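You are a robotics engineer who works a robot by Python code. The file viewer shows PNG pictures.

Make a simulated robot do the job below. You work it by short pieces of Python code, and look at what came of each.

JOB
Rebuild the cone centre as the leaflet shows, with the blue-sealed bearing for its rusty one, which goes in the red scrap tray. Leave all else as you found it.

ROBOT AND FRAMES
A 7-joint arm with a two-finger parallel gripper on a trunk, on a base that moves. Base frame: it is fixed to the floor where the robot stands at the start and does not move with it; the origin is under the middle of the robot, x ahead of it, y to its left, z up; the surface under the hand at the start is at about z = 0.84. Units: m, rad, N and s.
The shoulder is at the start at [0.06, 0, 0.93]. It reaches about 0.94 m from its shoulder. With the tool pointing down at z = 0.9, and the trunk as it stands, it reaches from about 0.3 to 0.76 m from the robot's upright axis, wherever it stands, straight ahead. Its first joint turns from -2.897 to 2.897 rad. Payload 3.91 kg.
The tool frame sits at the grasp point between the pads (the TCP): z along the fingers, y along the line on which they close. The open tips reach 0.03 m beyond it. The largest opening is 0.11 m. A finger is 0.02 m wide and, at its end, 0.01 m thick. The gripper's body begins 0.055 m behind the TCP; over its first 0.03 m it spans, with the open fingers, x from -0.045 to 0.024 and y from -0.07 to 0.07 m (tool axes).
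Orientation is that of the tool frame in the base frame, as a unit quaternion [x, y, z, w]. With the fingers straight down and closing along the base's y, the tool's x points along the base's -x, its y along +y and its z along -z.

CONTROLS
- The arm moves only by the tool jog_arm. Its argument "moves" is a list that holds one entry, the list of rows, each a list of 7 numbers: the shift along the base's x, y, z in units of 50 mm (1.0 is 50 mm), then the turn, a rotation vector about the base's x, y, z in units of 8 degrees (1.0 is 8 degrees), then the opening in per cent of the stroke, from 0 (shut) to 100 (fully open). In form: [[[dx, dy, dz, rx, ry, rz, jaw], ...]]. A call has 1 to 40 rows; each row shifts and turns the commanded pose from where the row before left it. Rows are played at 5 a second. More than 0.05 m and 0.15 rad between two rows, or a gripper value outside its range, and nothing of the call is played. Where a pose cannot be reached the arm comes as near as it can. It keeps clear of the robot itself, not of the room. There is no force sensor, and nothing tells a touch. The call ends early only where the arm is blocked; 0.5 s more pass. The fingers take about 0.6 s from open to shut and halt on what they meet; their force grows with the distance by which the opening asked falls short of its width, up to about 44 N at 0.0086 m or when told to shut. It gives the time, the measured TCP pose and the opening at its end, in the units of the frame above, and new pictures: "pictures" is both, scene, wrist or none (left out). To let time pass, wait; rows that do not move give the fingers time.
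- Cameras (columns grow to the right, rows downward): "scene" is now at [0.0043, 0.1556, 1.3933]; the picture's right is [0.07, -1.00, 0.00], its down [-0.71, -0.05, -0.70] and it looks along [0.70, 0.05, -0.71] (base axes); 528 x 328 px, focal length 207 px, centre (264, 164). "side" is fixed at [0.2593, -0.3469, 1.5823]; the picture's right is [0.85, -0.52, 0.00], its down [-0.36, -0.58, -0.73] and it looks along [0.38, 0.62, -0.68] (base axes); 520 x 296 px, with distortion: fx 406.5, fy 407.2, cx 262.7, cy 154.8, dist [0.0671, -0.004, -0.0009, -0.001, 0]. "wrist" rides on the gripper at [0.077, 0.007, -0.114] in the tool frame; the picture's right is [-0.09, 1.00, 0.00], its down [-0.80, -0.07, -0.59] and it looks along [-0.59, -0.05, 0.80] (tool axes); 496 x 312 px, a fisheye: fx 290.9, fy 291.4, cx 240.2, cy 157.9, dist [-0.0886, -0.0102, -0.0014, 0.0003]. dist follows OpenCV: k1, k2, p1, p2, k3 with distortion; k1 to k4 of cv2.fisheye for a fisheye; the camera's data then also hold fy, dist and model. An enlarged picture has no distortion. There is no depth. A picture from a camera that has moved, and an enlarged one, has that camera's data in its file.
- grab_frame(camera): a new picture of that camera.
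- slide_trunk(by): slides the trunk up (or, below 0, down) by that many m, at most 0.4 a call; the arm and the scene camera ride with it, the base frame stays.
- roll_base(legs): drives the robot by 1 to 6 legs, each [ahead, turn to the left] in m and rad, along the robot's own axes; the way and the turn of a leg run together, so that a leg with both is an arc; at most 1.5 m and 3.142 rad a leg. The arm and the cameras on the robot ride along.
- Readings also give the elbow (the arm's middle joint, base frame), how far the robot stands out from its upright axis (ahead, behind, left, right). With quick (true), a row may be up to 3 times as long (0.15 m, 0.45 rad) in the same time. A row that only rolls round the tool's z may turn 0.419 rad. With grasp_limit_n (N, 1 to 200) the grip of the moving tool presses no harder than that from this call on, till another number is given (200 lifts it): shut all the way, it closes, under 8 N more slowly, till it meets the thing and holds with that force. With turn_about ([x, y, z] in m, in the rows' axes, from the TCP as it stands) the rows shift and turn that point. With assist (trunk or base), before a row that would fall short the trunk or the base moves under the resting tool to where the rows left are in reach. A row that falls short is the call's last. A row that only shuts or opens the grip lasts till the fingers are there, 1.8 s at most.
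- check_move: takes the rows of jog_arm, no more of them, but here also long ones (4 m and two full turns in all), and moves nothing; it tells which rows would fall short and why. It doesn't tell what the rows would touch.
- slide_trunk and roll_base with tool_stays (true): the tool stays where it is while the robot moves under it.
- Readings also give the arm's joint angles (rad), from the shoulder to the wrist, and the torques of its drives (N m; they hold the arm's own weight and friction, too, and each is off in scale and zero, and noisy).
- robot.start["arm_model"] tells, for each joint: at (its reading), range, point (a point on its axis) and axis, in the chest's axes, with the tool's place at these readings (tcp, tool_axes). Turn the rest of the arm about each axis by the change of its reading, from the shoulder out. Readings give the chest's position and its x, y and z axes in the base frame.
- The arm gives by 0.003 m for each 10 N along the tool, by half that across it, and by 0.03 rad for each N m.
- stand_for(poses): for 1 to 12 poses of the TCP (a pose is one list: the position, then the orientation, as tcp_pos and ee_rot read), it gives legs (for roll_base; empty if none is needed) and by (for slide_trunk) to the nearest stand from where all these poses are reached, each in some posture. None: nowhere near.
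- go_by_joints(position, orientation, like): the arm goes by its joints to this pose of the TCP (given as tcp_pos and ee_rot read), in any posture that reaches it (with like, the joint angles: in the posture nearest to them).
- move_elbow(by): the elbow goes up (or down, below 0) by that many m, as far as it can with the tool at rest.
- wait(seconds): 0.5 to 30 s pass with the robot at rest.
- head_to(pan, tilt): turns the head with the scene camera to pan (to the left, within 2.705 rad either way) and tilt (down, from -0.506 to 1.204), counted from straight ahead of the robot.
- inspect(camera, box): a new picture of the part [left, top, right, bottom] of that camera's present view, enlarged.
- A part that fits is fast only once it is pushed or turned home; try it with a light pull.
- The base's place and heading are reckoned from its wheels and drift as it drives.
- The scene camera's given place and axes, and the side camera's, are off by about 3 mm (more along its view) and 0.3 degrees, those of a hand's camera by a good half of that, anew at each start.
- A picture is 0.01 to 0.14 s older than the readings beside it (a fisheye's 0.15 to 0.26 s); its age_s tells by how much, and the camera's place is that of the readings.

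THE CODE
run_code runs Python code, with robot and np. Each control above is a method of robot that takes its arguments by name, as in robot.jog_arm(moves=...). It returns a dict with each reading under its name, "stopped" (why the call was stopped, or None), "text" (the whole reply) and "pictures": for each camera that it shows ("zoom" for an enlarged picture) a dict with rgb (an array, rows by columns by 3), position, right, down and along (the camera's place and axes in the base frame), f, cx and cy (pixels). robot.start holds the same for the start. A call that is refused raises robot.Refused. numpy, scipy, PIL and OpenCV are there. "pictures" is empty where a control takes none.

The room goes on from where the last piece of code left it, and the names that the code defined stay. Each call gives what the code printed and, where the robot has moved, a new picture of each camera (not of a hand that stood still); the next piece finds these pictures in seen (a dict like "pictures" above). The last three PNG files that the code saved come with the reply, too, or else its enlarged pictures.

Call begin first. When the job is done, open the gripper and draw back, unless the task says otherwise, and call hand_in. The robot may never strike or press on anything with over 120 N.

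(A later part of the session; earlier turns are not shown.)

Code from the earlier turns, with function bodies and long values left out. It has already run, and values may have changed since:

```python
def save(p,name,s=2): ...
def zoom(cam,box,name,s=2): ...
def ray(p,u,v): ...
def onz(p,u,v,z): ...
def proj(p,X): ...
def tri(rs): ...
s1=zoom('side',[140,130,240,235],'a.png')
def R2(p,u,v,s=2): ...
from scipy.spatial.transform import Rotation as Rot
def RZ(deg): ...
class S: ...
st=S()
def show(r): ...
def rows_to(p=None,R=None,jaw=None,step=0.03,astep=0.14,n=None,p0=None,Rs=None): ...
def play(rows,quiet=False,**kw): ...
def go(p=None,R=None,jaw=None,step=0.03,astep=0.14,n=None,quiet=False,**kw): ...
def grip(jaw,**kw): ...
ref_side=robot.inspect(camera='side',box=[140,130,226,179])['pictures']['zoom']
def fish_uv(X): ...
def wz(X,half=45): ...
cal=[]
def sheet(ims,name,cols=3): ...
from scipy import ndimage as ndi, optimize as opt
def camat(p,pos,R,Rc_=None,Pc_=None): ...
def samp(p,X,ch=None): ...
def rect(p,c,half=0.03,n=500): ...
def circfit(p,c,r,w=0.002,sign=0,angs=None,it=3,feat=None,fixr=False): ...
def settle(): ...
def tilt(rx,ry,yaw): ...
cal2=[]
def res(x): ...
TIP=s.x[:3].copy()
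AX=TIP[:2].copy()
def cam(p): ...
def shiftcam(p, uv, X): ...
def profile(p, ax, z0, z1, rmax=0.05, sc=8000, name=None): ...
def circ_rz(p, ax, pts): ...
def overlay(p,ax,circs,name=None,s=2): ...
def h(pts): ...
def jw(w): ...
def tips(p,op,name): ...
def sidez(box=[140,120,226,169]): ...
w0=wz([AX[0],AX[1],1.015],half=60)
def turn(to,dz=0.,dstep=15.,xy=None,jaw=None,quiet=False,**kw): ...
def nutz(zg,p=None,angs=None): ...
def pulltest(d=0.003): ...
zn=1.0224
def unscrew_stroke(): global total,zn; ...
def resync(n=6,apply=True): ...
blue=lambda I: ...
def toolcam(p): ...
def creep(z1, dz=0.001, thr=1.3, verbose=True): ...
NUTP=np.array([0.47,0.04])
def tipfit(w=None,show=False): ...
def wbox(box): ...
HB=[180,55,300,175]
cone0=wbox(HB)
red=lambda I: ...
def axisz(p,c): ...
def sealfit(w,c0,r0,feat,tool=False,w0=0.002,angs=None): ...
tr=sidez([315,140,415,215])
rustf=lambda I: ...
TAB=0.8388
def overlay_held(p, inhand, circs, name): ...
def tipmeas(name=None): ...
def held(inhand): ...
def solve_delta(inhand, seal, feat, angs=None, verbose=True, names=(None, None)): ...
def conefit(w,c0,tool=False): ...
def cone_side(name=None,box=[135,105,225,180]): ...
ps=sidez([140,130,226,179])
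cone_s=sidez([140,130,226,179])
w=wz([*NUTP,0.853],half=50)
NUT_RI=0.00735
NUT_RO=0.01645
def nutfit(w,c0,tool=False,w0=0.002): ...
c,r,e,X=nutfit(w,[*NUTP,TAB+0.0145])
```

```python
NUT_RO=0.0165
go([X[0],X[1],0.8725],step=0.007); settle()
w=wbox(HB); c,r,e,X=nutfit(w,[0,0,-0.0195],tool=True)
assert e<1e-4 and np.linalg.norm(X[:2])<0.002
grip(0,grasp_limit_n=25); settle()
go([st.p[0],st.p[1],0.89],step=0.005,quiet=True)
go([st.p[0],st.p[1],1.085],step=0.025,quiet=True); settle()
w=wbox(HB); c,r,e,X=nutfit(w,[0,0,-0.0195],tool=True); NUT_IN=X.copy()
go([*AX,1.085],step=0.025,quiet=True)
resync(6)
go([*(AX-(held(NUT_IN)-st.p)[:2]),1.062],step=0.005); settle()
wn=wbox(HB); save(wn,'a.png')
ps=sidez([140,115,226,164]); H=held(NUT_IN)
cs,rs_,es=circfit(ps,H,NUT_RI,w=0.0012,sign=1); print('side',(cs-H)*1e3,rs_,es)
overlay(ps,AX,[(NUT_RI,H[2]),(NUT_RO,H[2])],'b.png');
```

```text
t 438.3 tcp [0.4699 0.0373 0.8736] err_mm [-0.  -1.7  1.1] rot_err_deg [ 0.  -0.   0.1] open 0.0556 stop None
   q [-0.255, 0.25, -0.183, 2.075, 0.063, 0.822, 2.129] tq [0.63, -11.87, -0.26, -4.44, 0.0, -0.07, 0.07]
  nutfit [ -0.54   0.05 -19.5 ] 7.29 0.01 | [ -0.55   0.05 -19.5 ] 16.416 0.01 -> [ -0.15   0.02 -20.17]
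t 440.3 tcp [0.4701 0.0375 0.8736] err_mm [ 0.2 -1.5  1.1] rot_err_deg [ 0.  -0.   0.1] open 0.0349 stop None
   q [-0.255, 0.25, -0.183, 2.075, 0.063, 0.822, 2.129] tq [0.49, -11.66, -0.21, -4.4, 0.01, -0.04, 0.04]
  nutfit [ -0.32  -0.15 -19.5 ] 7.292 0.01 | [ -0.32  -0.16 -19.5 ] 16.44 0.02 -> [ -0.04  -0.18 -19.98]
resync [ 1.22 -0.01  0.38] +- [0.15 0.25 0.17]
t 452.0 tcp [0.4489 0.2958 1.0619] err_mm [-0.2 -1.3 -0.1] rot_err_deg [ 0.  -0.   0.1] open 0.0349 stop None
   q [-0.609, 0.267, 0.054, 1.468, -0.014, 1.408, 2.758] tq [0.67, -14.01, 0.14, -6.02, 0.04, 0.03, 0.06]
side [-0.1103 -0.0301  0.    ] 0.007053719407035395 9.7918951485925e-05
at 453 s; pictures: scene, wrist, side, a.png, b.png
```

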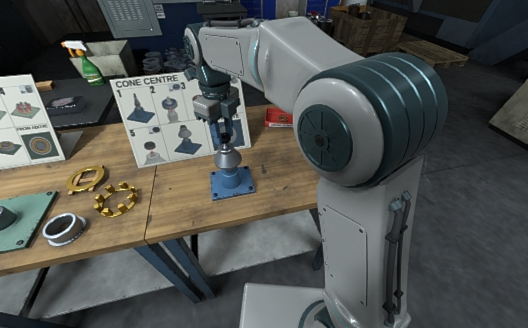

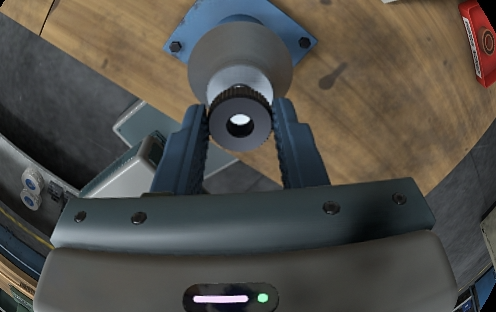

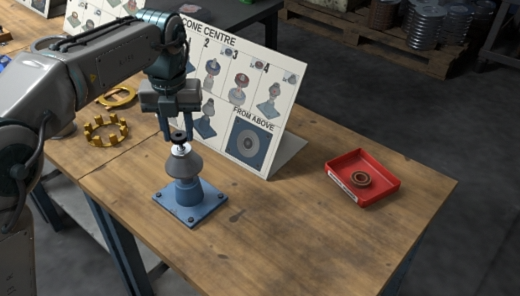

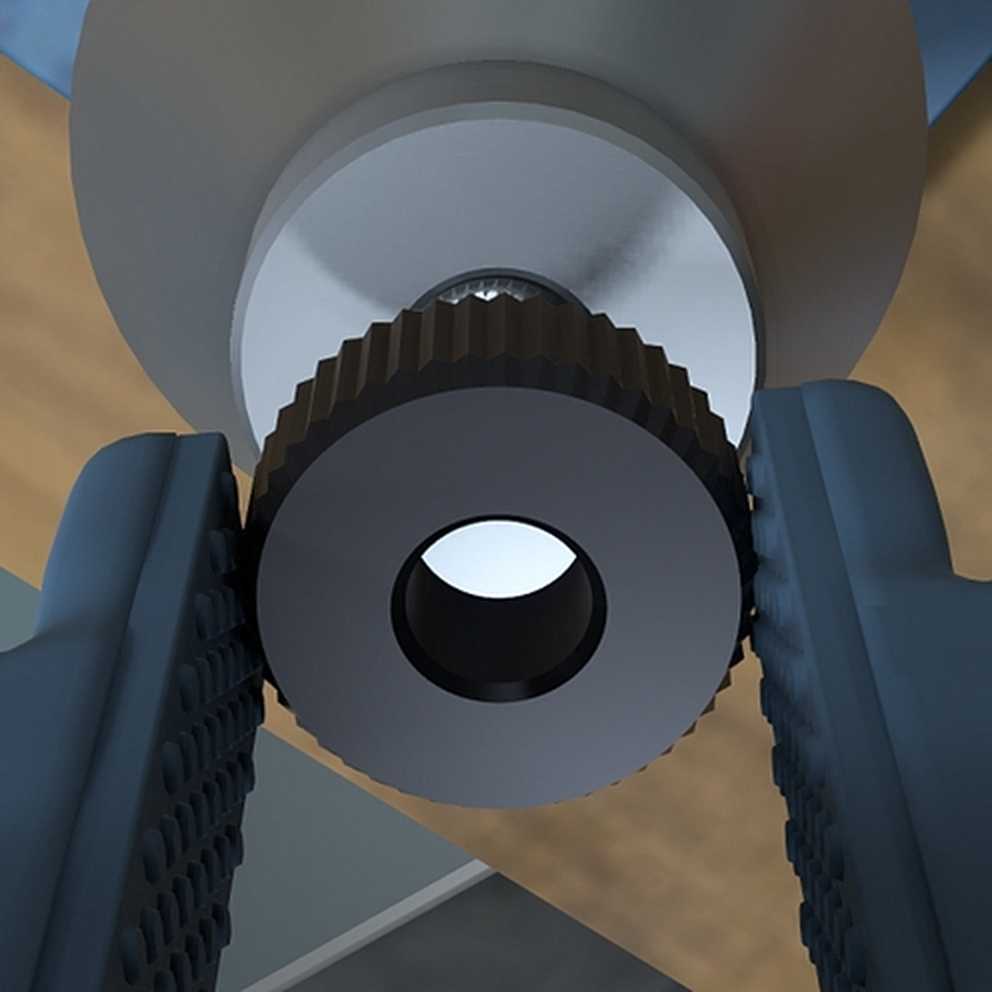

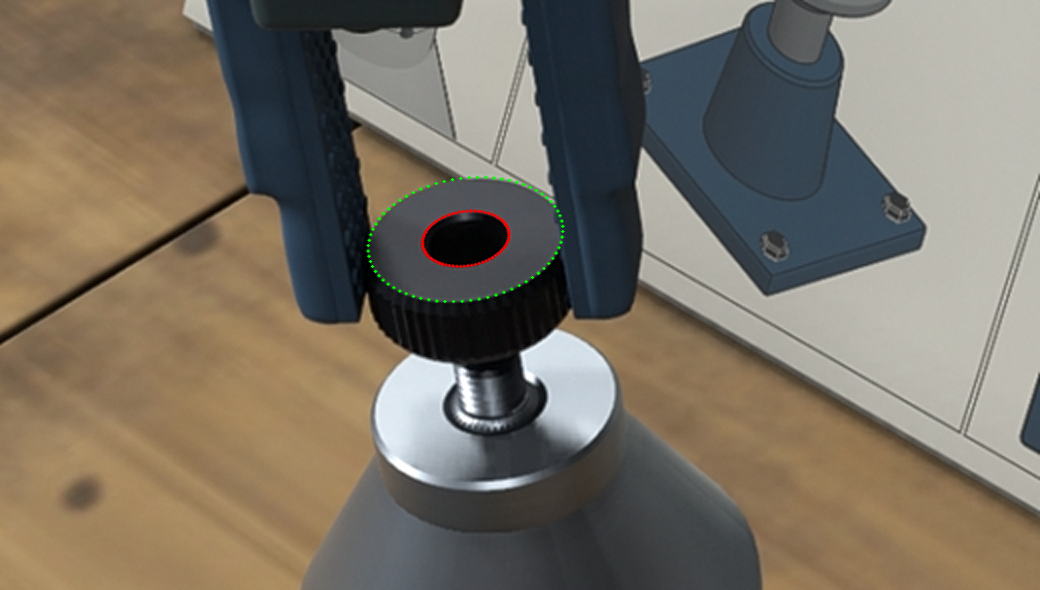

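```python
q=cam(wn); near=np.arange(-120+180-85,-120+180+85,3.)
c,r,e=circfit(q,[*AX,1.005],0.02085,w=0.001,sign=-1,angs=near,fixr=True); print('cone top seen',(c[:2]-AX)*1e3,e)
assert np.linalg.norm(c[:2]-AX)<0.0012
go(st.p+[*(0.5*(c[:2]-AX)),-0.003],quiet=True); settle()
print(creep(1.043,dz=0.001,thr=1.3))
settle()
w=wbox(HB); nutfit(w,[0,0,-0.0195],tool=True); save(w,'a.png',1)
p,z=nutz(st.last['tcp_pos'][2]-0.0197); print('nut top',z); overlay(p,AX,[(NUT_RO,z)],'b.png');
```

```text
cone top seen [0.1398 0.3549] 1.116549781812054e-05
1.058 meas 1.0587 dv 0.0 [1.16, -13.52, -0.01, -5.83, -0.03, -0.01, 0.02]
1.057 meas 1.0582 dv 0.07 [0.67, -13.85, 0.02, -5.59, 0.01, -0.08, 0.07]
1.056 meas 1.056 dv -0.03 [0.87, -14.36, 0.05, -5.4, 0.07, -0.04, 0.06]
1.055 meas 1.0555 dv -0.03 [1.0, -13.6, 0.16, -5.79, 0.04, 0.01, 0.01]
1.054 meas 1.0537 dv 0.03 [0.47, -13.86, 0.13, -5.6, 0.0, -0.06, 0.08]
1.053 meas 1.0537 dv 0.52 [0.47, -13.37, 0.25, -5.36, -0.02, -0.04, 0.1]
1.052 meas 1.053 dv 0.09 [0.52, -13.9, 0.18, -5.52, 0.01, -0.06, 0.08]
1.051 meas 1.052 dv -0.02 [0.12, -13.62, 0.06, -5.77, -0.05, 0.01, 0.07]
1.05 meas 1.0495 dv -0.12 [0.54, -13.91, 0.03, -5.73, -0.15, 0.17, 0.08]
1.049 meas 1.049 dv 0.1 [0.36, -13.47, 0.4, -5.73, -0.02, -0.04, 0.08]
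1.048 meas 1.048 dv -0.07 [0.67, -13.94, 0.04, -5.66, 0.0, -0.06, 0.08]
1.047 meas 1.048 dv 0.45 [0.42, -13.42, 0.29, -5.4, 0.03, -0.08, 0.12]
1.046 meas 1.0475 dv 1.07 [0.88, -13.06, -0.21, -4.96, -0.26, 0.13, 0.07]
1.045 meas 1.0475 dv 1.7 [0.46, -12.08, 0.03, -4.82, -0.09, 0.08, 0.1]
True
  nutfit [ -0.58  -0.14 -19.5 ] 7.284 0.01 | [ -0.56  -0.14 -19.5 ] 16.408 0.02 -> [ -0.15  -0.18 -20.24]
nut top 1.0265999999999997
at 461 s; pictures: scene, wrist, side, a.png, b.png
```

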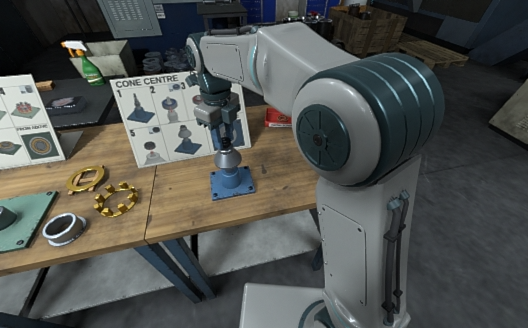

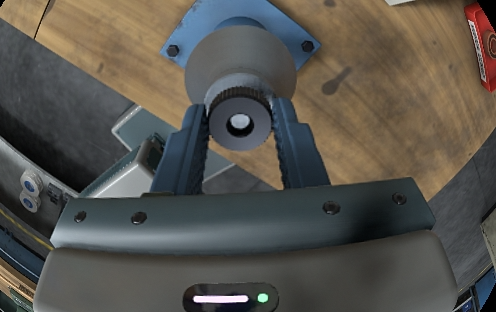

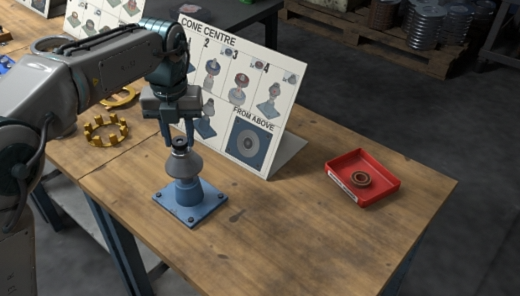

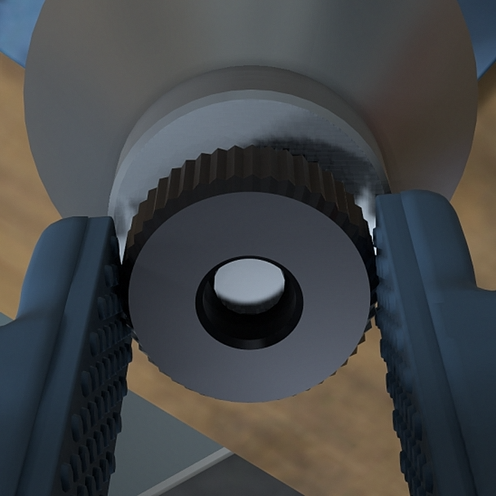

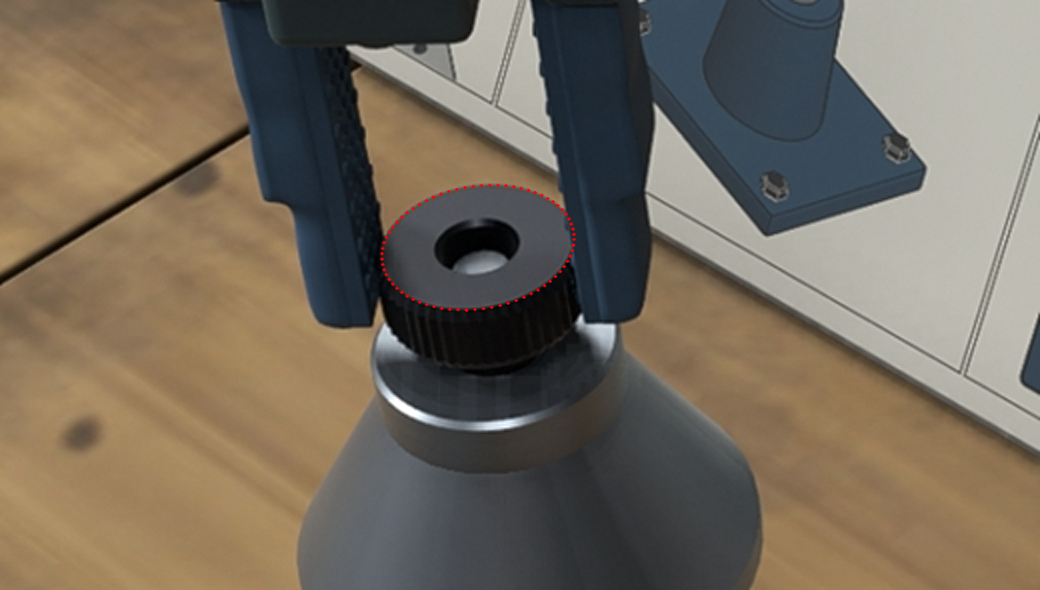

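```python
PITCH=0.00175
go(st.p+[0,0,0.0012],quiet=True)
grip(jw(0.05),quiet=True)
def recentre():
    # at yaw -120 with the fingers open: find the nut in the hand frame, and fix the tally by it
    settle(); w=wbox(HB); p,z=nutz(zn)
    c,r,e,X=nutfit(w,[*AX,z],w0=0.003)
    d=np.array([*AX,z])-X
    print('  nut top',round(z,5),'tally off by',np.round(d*1e3,2))
    if np.linalg.norm(d)<0.004 and e<1e-4: st.p=st.p+d
    return p,z
zn=1.0266
p,zn=recentre()
go([*AX,zn+0.0195],quiet=True)
turn(180,dstep=23,quiet=True)
grip(0,grasp_limit_n=25)
go(st.p-[0,0,0.001],quiet=True)
for k in range(5): turn(st.yaw-60,dz=-PITCH/6,dstep=12)
tot=300
p,z=nutz(zn-0.001); print('nut top',z)
d,e,tq=pulltest(0.0035); p2,z2=nutz(z); print('pull',d,e,tq,'nut top',z2)
go(st.p-[0,0,0.0025],quiet=True)
sheet([p['rgb'],p2['rgb']],'a.png',cols=2)
```

```text
nutfit [ 449.78  297.52 1026.55] 7.339 0.01 | [ 449.75  297.49 1026.55] 16.53 0.03 -> [ 449.86  297.63 1026.79]
  nut top 1.02655 tally off by [-0.84 -0.41 -0.24]
t 467.5 tcp [0.448  0.2953 1.046 ] err_mm [-1.  -1.9 -0. ] rot_err_deg [-0.11 -0.    0.11] open 0.0354 stop None
   q [-0.017, 0.365, 0.855, 1.504, -0.279, 1.4, -2.257] tq [0.28, -11.75, 1.98, -5.46, -0.1, 0.02, 0.07]
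t 469.2 tcp [0.448  0.2952 1.0457] err_mm [-1.  -2.   0.9] rot_err_deg [-0.2   0.11 -0.26] open 0.0354 stop None
   q [-0.155, 0.323, 0.651, 1.503, -0.197, 1.384, -1.272] tq [0.37, -11.74, 1.16, -4.64, 0.11, -0.02, 0.09]
t 470.6 tcp [0.4489 0.2953 1.0465] err_mm [-0.1 -1.9  2. ] rot_err_deg [-0.02  0.26  0.  ] open 0.0354 stop None
   q [-0.283, 0.297, 0.473, 1.504, -0.134, 1.374, -0.281] tq [0.2, -12.22, 0.87, -4.63, 0.11, -0.05, 0.03]
t 471.9 tcp [0.4488 0.2953 1.0462] err_mm [-0.2 -1.9  2. ] rot_err_deg [ 0.23  0.11 -0.23] open 0.0354 stop None
   q [-0.405, 0.281, 0.312, 1.508, -0.084, 1.365, 0.726] tq [0.18, -12.39, 0.59, -4.61, 0.13, -0.04, 0.02]
t 473.2 tcp [0.4491 0.2974 1.0456] err_mm [0.1 0.2 1.7] rot_err_deg [ 0.2  -0.11 -0.16] open 0.0354 stop None
   q [-0.524, 0.272, 0.162, 1.511, -0.044, 1.36, 1.738] tq [0.3, -12.59, 0.16, -4.68, 0.15, 0.02, 0.08]
t 474.5 tcp [0.4491 0.2975 1.0453] err_mm [0.1 0.3 1.7] rot_err_deg [ 0.02 -0.26  0.  ] open 0.0354 stop None
   q [-0.639, 0.271, 0.019, 1.511, -0.007, 1.358, 2.752] tq [0.12, -11.72, 0.27, -4.33, 0.18, -0.03, 0.07]
nut top 1.0251
pull 0.00010000000000021103 -0.0016916666666682012 [-0.19, -15.62, 0.82, -7.13, 0.34, -0.46, 0.08] nut top 1.0251499999999998
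at 476 s; pictures: scene, wrist, side, a.png
```

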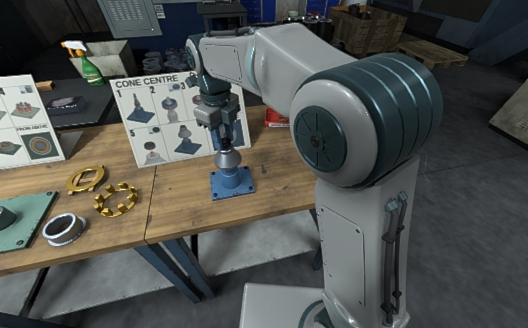

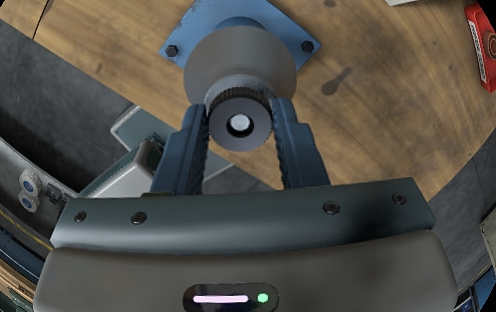

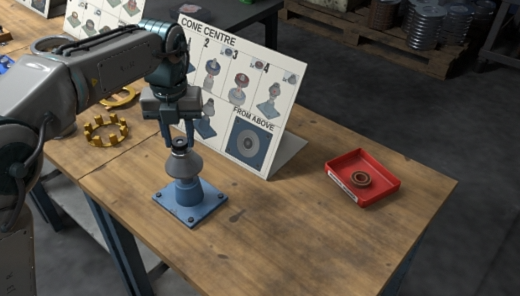

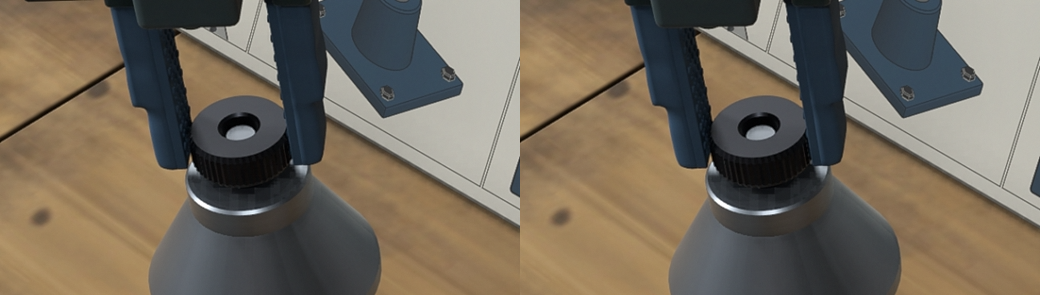

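```python
zn=1.0251
def screw_stroke(seg=60,thr=0.3,force=25,dstep=12):
    global zn,tot
    grip(jw(0.05),quiet=True)
    if abs(st.yaw+120)>1: turn(-120,dstep=23,quiet=True)
    p,zn=recentre()
    go([*AX,zn+0.0198],quiet=True)
    turn(180,dstep=23,quiet=True)
    grip(0,grasp_limit_n=force,quiet=True)
    out=[]
    while st.yaw>-119:
        r=turn(st.yaw-seg,dz=-PITCH*seg/360,dstep=dstep,quiet=True); tot+=seg; zn-=PITCH*seg/360
        lag=np.degrees((Rot.from_quat(r['ee_rot'])*st.R.inv()).as_rotvec()[2])
        out.append((st.yaw,r['joint torques'][6],round(lag,2),r['joint torques'][3]))
        if abs(r['joint torques'][6]-0.06)>thr: print(out); return True
    print(out); return False
for k in range(2):
    if screw_stroke(): break
p,z=nutz(zn); print('nut top',z,'total',tot); overlay(p,AX,[(NUT_RO,z)],'a.png');
```

```text
nutfit [ 448.63  296.49 1025.1 ] 7.379 0.011 | [ 448.61  296.46 1025.1 ] 16.626 0.028 -> [ 448.97  296.98 1026.09]
  nut top 1.0251 tally off by [ 0.05  0.24 -0.99]
[(120, 0.04, np.float64(-0.0), -6.49), (60, 0.04, np.float64(-0.16), -6.78), (0, 0.02, np.float64(-0.23), -6.61), (-60, 0.04, np.float64(0.1), -6.19), (-120, 0.0, np.float64(-0.1), -5.53)]
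  nutfit [ 449.24  296.44 1023.64] 7.386 0.011 | [ 449.23  296.42 1023.64] 16.627 0.02 -> [ 449.58  296.93 1024.64]
  nut top 1.02364 tally off by [-0.56  0.29 -1.  ]
[(120, 0.1, np.float64(-0.16), -4.9), (60, 0.03, np.float64(-0.1), -5.62), (0, 0.1, np.float64(0.0), -5.25), (-60, 0.08, np.float64(-0.1), -5.42), (-120, 0.1, np.float64(-0.1), -4.77)]
nut top 1.022333333333334 total 900
at 504 s; pictures: scene, wrist, side, a.png
```

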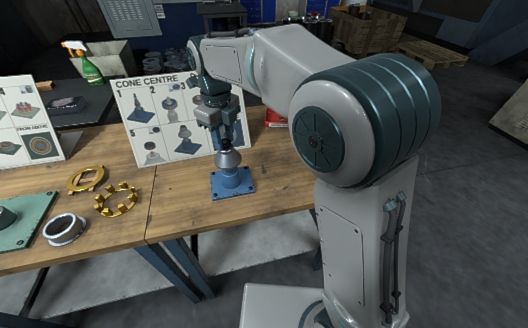

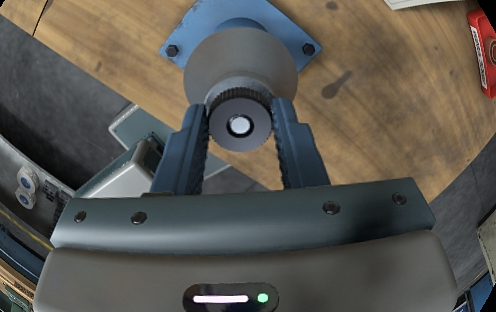

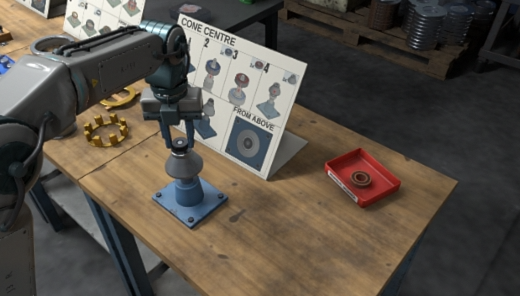

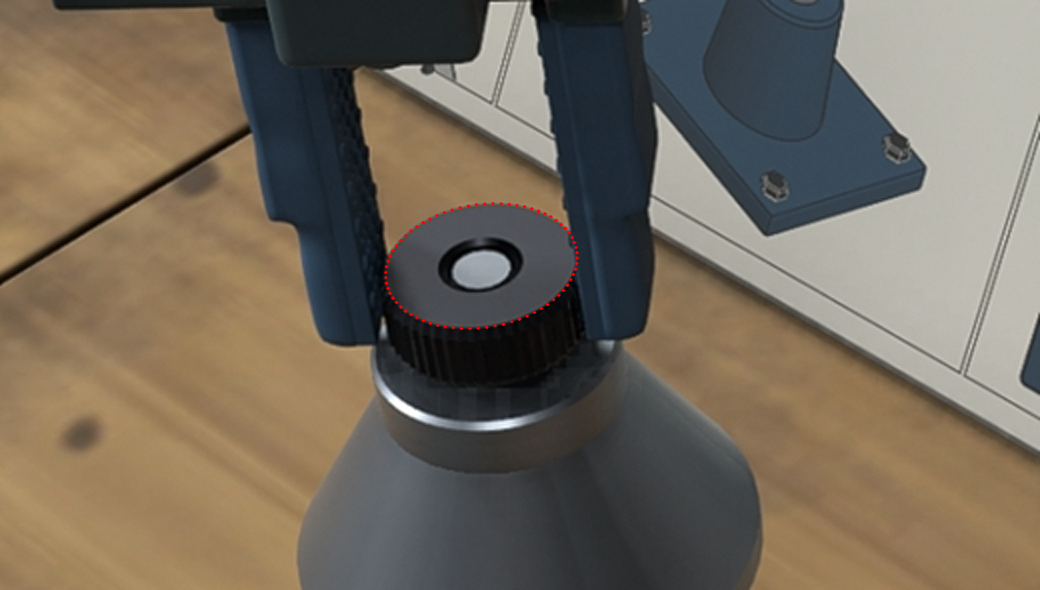

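```python
tight=screw_stroke(seg=30,force=35,dstep=10)
print(tight,tot,zn)
if not tight:
    tight=screw_stroke(seg=10,force=35,dstep=5)
    print(tight,tot,zn)
show(st.last)
w=wbox(HB); save(w,'a.png'); save(sidez(),'b.png')
```

```text
nutfit [ 448.53  296.55 1022.33] 7.364 0.01 | [ 448.51  296.52 1022.33] 16.581 0.03 -> [ 448.75  296.86 1022.97]
  nut top 1.02233 tally off by [ 0.27  0.36 -0.64]
[(150, -0.02, np.float64(-0.13), -6.9), (120, 0.01, np.float64(-0.0), -7.04), (90, 0.06, np.float64(0.0), -7.17), (60, 0.05, np.float64(0.0), -7.41), (30, 0.06, np.float64(0.02), -7.18), (0, 0.03, np.float64(0.0), -7.83), (-30, 0.06, np.float64(0.34), -7.94), (-60, 0.13, np.float64(-0.26), -8.15), (-90, 0.06, np.float64(-0.16), -8.21), (-120, 0.05, np.float64(0.1), -8.07)]
False 1200 1.020875000000001
  nutfit [ 449.07  298.54 1020.78] 7.264 0.01 | [ 449.05  298.52 1020.78] 16.351 0.02 -> [ 448.66  297.97 1019.58]
  nut top 1.02078 tally off by [ 0.36 -0.75  1.2 ]
[(170, 0.08, np.float64(0.24), -5.38), (160, 0.08, np.float64(0.19), -5.26), (150, 0.11, np.float64(0.2), -5.3), (140, 0.11, np.float64(0.12), -5.56), (130, 0.08, np.float64(0.1), -5.34), (120, 0.08, np.float64(-0.0), -5.34), (110, 0.11, np.float64(0.2), -4.95), (100, 0.09, np.float64(0.3), -5.4), (90, 0.04, np.float64(0.16), -7.03), (80, 0.08, np.float64(0.18), -6.47), (70, 0.1, np.float64(0.21), -6.37), (60, 0.09, np.float64(0.41), -6.53), (50, 0.08, np.float64(0.16), -6.32), (40, 0.1, np.float64(-0.01), -6.47), (30, 0.07, np.float64(0.02), -6.26), (20, 0.1, np.float64(-0.19), -6.26), (10, 0.07, np.float64(0.1), -6.4), (0, 0.1, np.float64(0.46), -6.25), (-10, 0.08, np.float64(0.13), -6.66), (-20, 0.1, np.float64(0.08), -6.66), (-30, 0.09, np.float64(-0.02), -6.53), (-40, 0.18, np.float64(0.01), -7.01), (-50, 0.26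, np.float64(0.71), -6.58), (-60, 0.19, np.float64(0.41), -7.13), (-70, 0.22, np.float64(0.62), -6.5), (-80, 0.36, np.float64(0.87), -7.15), (-90, 0.21, np.float64(0.16), -6.45), (-100, 0.17, np.float64(0.67), -5.14), (-110, 0.35, np.float64(0.78), -4.78), (-120, 0.21, np.float64(0.51), -4.58)]
False 1500 1.0193166666666682
t 549.8 tcp [0.4485 0.2966 1.041 ] err_mm [-0.5 -0.6  1.9] rot_err_deg [ 0.11 -0.2   0.51] open 0.0352 stop None
   q [-0.649, 0.271, 0.003, 1.52, -0.002, 1.349, 2.738] tq [-0.05, -12.67, -0.05, -4.58, 0.35, 0.11, 0.21]
at 550 s; pictures: scene, wrist, side, a.png, b.png
```

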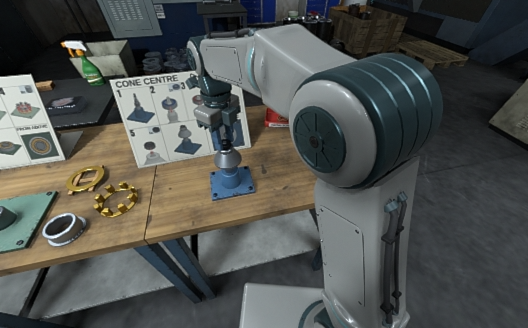

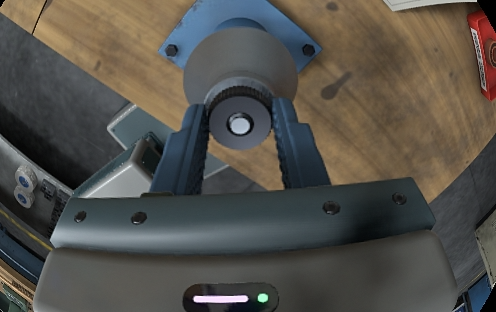

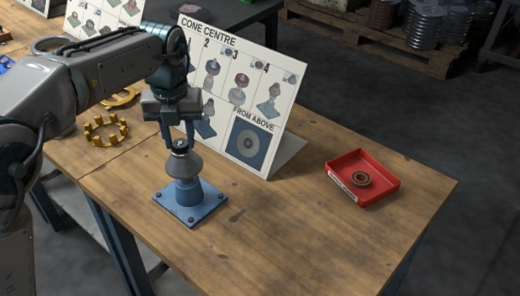

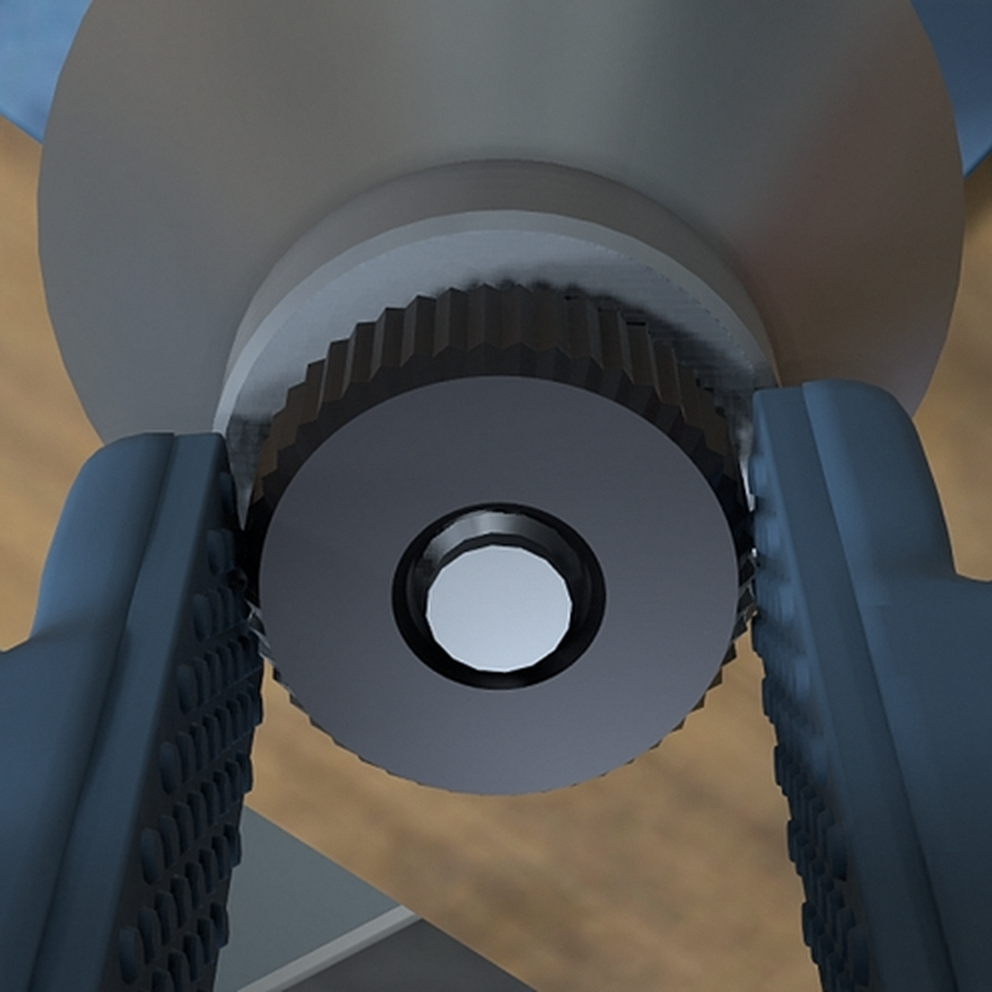

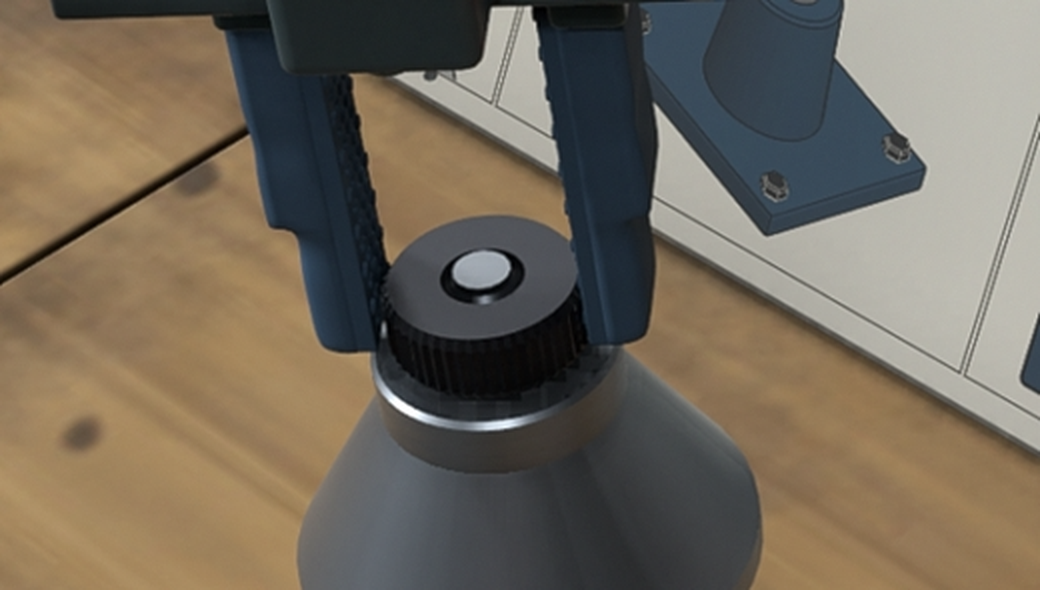

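```python
def standout(w,zguess=1.0199):
    q=cam(w); best=None
    for dx in (-0.001,0,0.001):
        for dy in (-0.001,0,0.001):
            c,r,e=circfit(q,TIP+[dx,dy,0],0.00498,w=0.0007,sign=-1,it=4)
            if best is None or e<best[2]: best=(c,r,e)
    c,r,e=best; q2=shiftcam(q,proj(q,c),TIP)
    cn,rn,en=circfit(q2,[*AX,zguess],NUT_RI,w=0.0006,sign=1,it=4)
    X=axisz(q2,cn)
    return round((TIP[2]-X[2])*1e3,3),round(r*1e3,3),round(e*1e3,3),round(en*1e3,3)
print('start',standout(w0),standout(cal[2]),standout(cal2[8]),standout(cal2[9]))
print('now',standout(w))
def knurl(w,z=1.0199):
    # phase of the knurl in the base frame, from the near half
    q=cam(w); c,r,e=circfit(q,[*AX,z],NUT_RI,w=0.002,sign=1,it=4)
    a0=np.degrees(np.arctan2(*(q['position'][:2]-c[:2])[::-1]))
    a=np.radians(a0+np.arange(-40,40,0.2)); rr=0.0176*r/NUT_RI
    I=np.mean([samp(q,np.stack([c[0]+rr*np.cos(a),c[1]+rr*np.sin(a),z-d+0*a],-1)).mean(-1) for d in (0.004,0.006,0.008)],0)
    I=I-ndi.gaussian_filter1d(I,30)
    return a,I
a,I=knurl(w)
print([(n,round(abs(np.sum(I*np.exp(1j*n*a))),0)) for n in range(36,62,2)])
print(nutz(1.02)[1])
```

```text
start (np.float64(1.583), np.float64(5.039), 0.021, 0.01) (np.float64(1.539), np.float64(4.992), 0.021, 0.01) (np.float64(1.54), np.float64(5.016), 0.02, 0.01) (np.float64(1.549), np.float64(5.011), 0.029, 0.01)
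now (np.float64(1.527), np.float64(4.917), 0.021, 0.01)
[(36, np.float64(23.0)), (38, np.float64(295.0)), (40, np.float64(287.0)), (42, np.float64(351.0)), (44, np.float64(1069.0)), (46, np.float64(1196.0)), (48, np.float64(602.0)), (50, np.float64(651.0)), (52, np.float64(773.0)), (54, np.float64(268.0)), (56, np.float64(277.0)), (58, np.float64(273.0)), (60, np.float64(48.0))]
1.0198
at 550 s; pictures: 817_zoom.png
```

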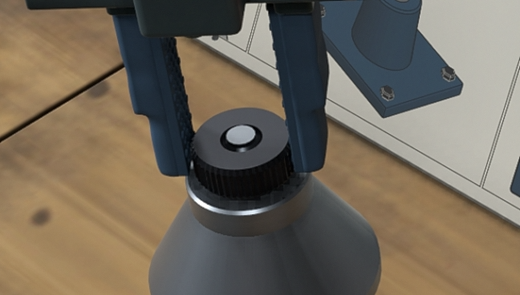

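```python
grip(jw(0.05),quiet=True); zn=1.0198
p,zn=recentre()
go([*AX,zn+0.0188],quiet=True)
turn(-90,dstep=15,quiet=True)
grip(0,grasp_limit_n=44); settle()
def phase(w):
    a,I=knurl(w); z=np.sum(I*np.exp(1j*45*a)); return round(np.degrees(np.angle(z))/45,2),round(abs(z))
seq=[]
w=wbox(HB); print(st.yaw,phase(w)); seq.append(w)
for k in range(10):
    r=turn(st.yaw-2.5,dstep=2.5,quiet=True); t1=r['joint torques'][6]; settle()
    lag=np.degrees((Rot.from_quat(st.last['ee_rot'])*st.R.inv()).as_rotvec()[2])
    w=wbox(HB); seq.append(w); print(st.yaw,'tq',t1,st.last['joint torques'][6],'lag',round(lag,2),'open',st.last['opening'],'knurl',phase(w),standout(w)[0])
    if abs(t1)>1.2: break
sheet([x['rgb'][110:260,100:400] for x in seq],'a.png',cols=3)
```

```text
nutfit [ 449.48  297.83 1019.75] 7.259 0.01 | [ 449.45  297.8  1019.75] 16.352 0.039 -> [ 449.08  297.26 1018.56]
  nut top 1.01975 tally off by [-0.06 -0.04  1.19]
t 553.4 tcp [0.4479 0.2975 1.0389] err_mm [-1.1  0.3  0.4] rot_err_deg [ 0.16 -0.16  0.16] open 0.0348 stop None
   q [-0.597, 0.272, 0.072, 1.525, -0.019, 1.342, 2.236] tq [0.59, -15.59, 0.41, -7.12, 0.13, -0.17, 0.04]
-90 (np.float64(2.32), 1040)
-92.5 tq 0.27 0.3 lag 0.88 open 0.0348 knurl (np.float64(1.78), 1077) 1.492
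-95.0 tq 0.33 0.36 lag 0.87 open 0.0349 knurl (np.float64(1.75), 1006) 1.503
-97.5 tq 0.33 0.29 lag 0.69 open 0.0348 knurl (np.float64(2.39), 1171) 1.51
-100.0 tq 0.28 0.3 lag 0.59 open 0.0343 knurl (np.float64(2.56), 1133) 1.514
-102.5 tq 0.34 0.3 lag 0.73 open 0.0348 knurl (np.float64(2.72), 1017) 1.521
-105.0 tq 0.32 0.33 lag 0.78 open 0.0352 knurl (np.float64(2.66), 1139) 1.509
-107.5 tq 0.4 0.45 lag 0.67 open 0.0347 knurl (np.float64(2.88), 1138) 1.517
-110.0 tq 0.42 0.42 lag 1.2 open 0.035 knurl (np.float64(2.8), 1072) 1.527
-112.5 tq 0.34 0.34 lag 0.48 open 0.0353 knurl (np.float64(3.59), 1204) 1.54
-115.0 tq 0.3 0.32 lag 0.5 open 0.0353 knurl (np.float64(3.79), 1279) 1.547
at 565 s; pictures: scene, wrist, side, a.png
```

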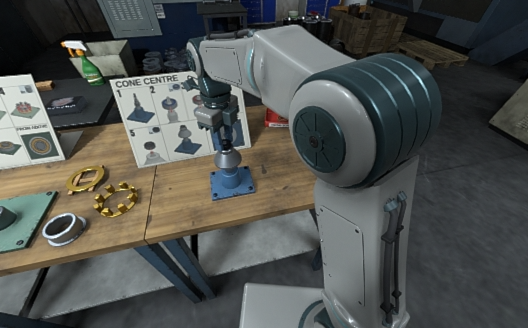

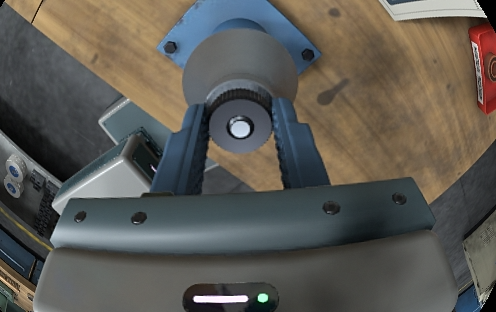

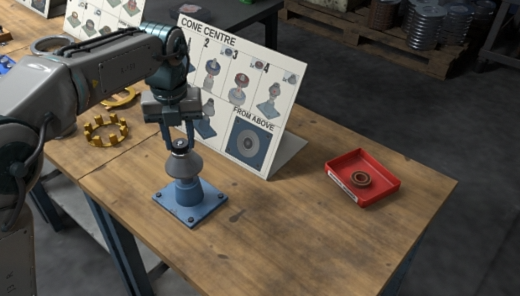

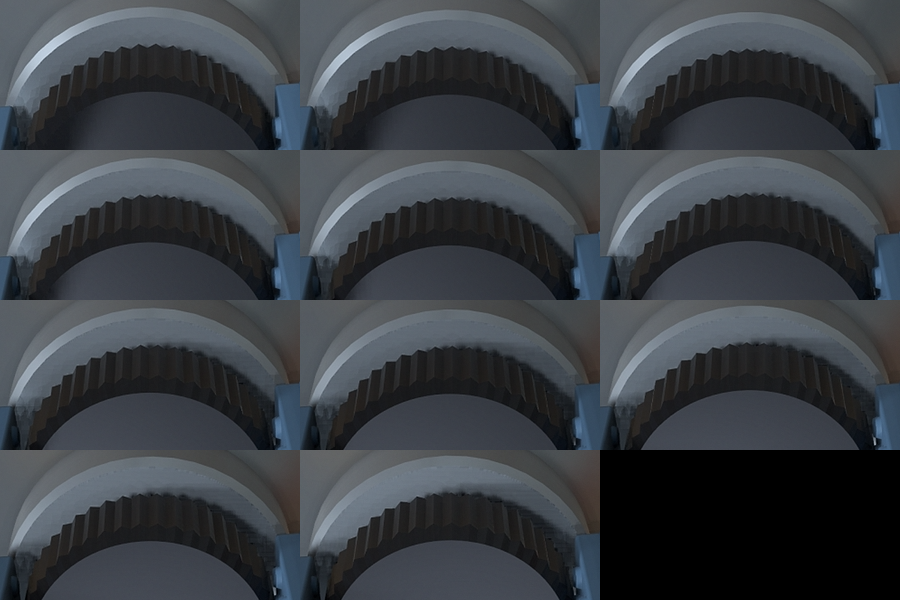

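```python
turn(st.yaw+0.6,dstep=1,quiet=True)
grip(jw(0.06))
go([st.p[0],st.p[1],1.07],step=0.01,quiet=True); settle()
wf=wz(TIP,half=42); print('stand-out',standout(wf))
go([st.p[0],st.p[1],1.12],jaw=100,step=0.02,quiet=True)
turn(0,dstep=20,quiet=True)
go([0.2884,0.2967,1.13],step=0.025); robot.wait(seconds=3)
f1=sidez([140,130,226,179]); f2=sidez([140,130,240,235]); f3=sidez([315,140,415,215])
sheet([ref_side['rgb'],f1['rgb'],s1['rgb'],f2['rgb'],tr['rgb'],f3['rgb']],'a.png',cols=2)
g=robot.grab_frame(camera='side')['pictures']['side']
sheet([robot.start['pictures']['side']['rgb'],g['rgb']],'b.png',cols=2)
```

```text
t 566.5 tcp [0.4479 0.2961 1.0388] err_mm [-1.1 -1.1  0.3] rot_err_deg [-0.1  -0.06 -0.1 ] open 0.0597 stop None
   q [-0.644, 0.274, 0.012, 1.524, -0.005, 1.346, 2.655] tq [0.41, -13.15, -0.04, -5.27, 0.02, -0.09, 0.05]
stand-out (np.float64(1.54), np.float64(4.989), 0.02, 0.01)
t 572.7 tcp [0.2878 0.297  1.13  ] err_mm [-0.6  0.3  0. ] rot_err_deg [-0.11  0.   -0.11] open 0.1099 stop None
   q [-0.548, -0.042, 0.353, 1.646, 0.016, 1.536, 0.902] tq [0.8, -7.19, -0.22, -5.63, 0.1, 0.09, 0.02]
at 576 s; pictures: scene, wrist, side, a.png, b.png
```

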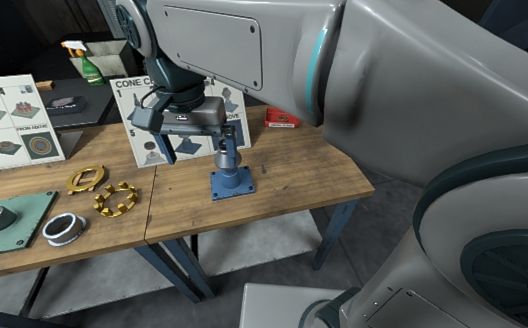

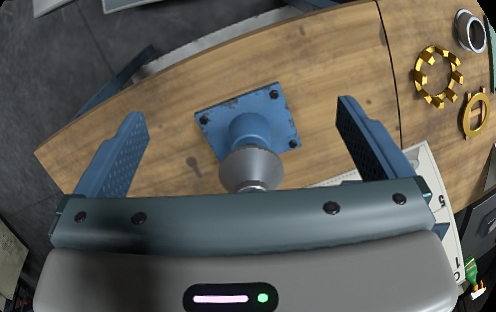

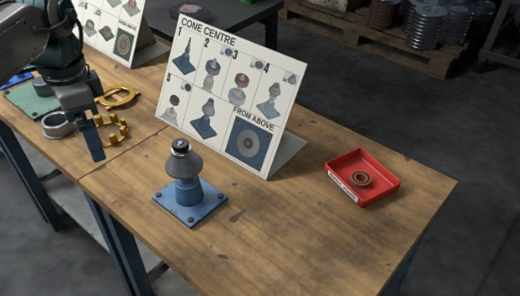

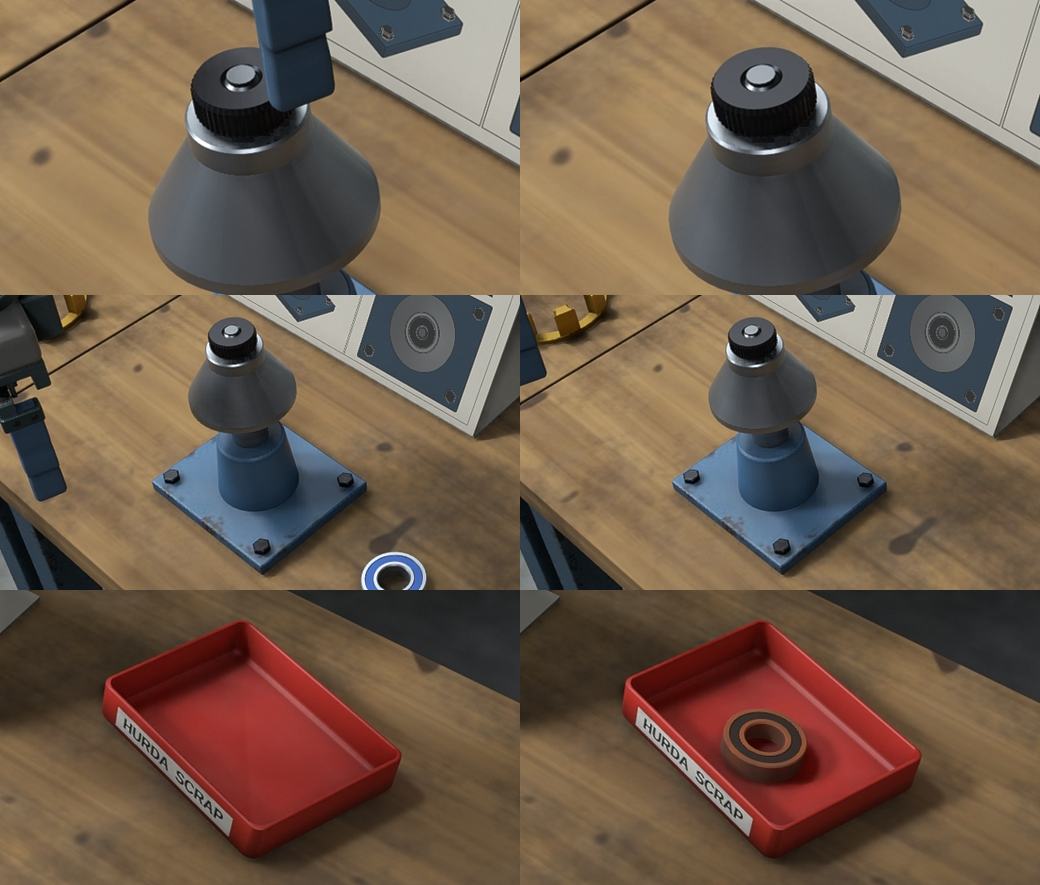

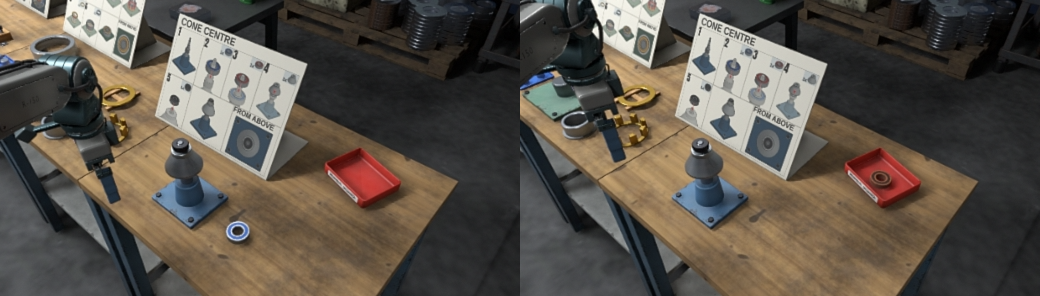

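Request:
hand_in()

```text
Handed in.
```

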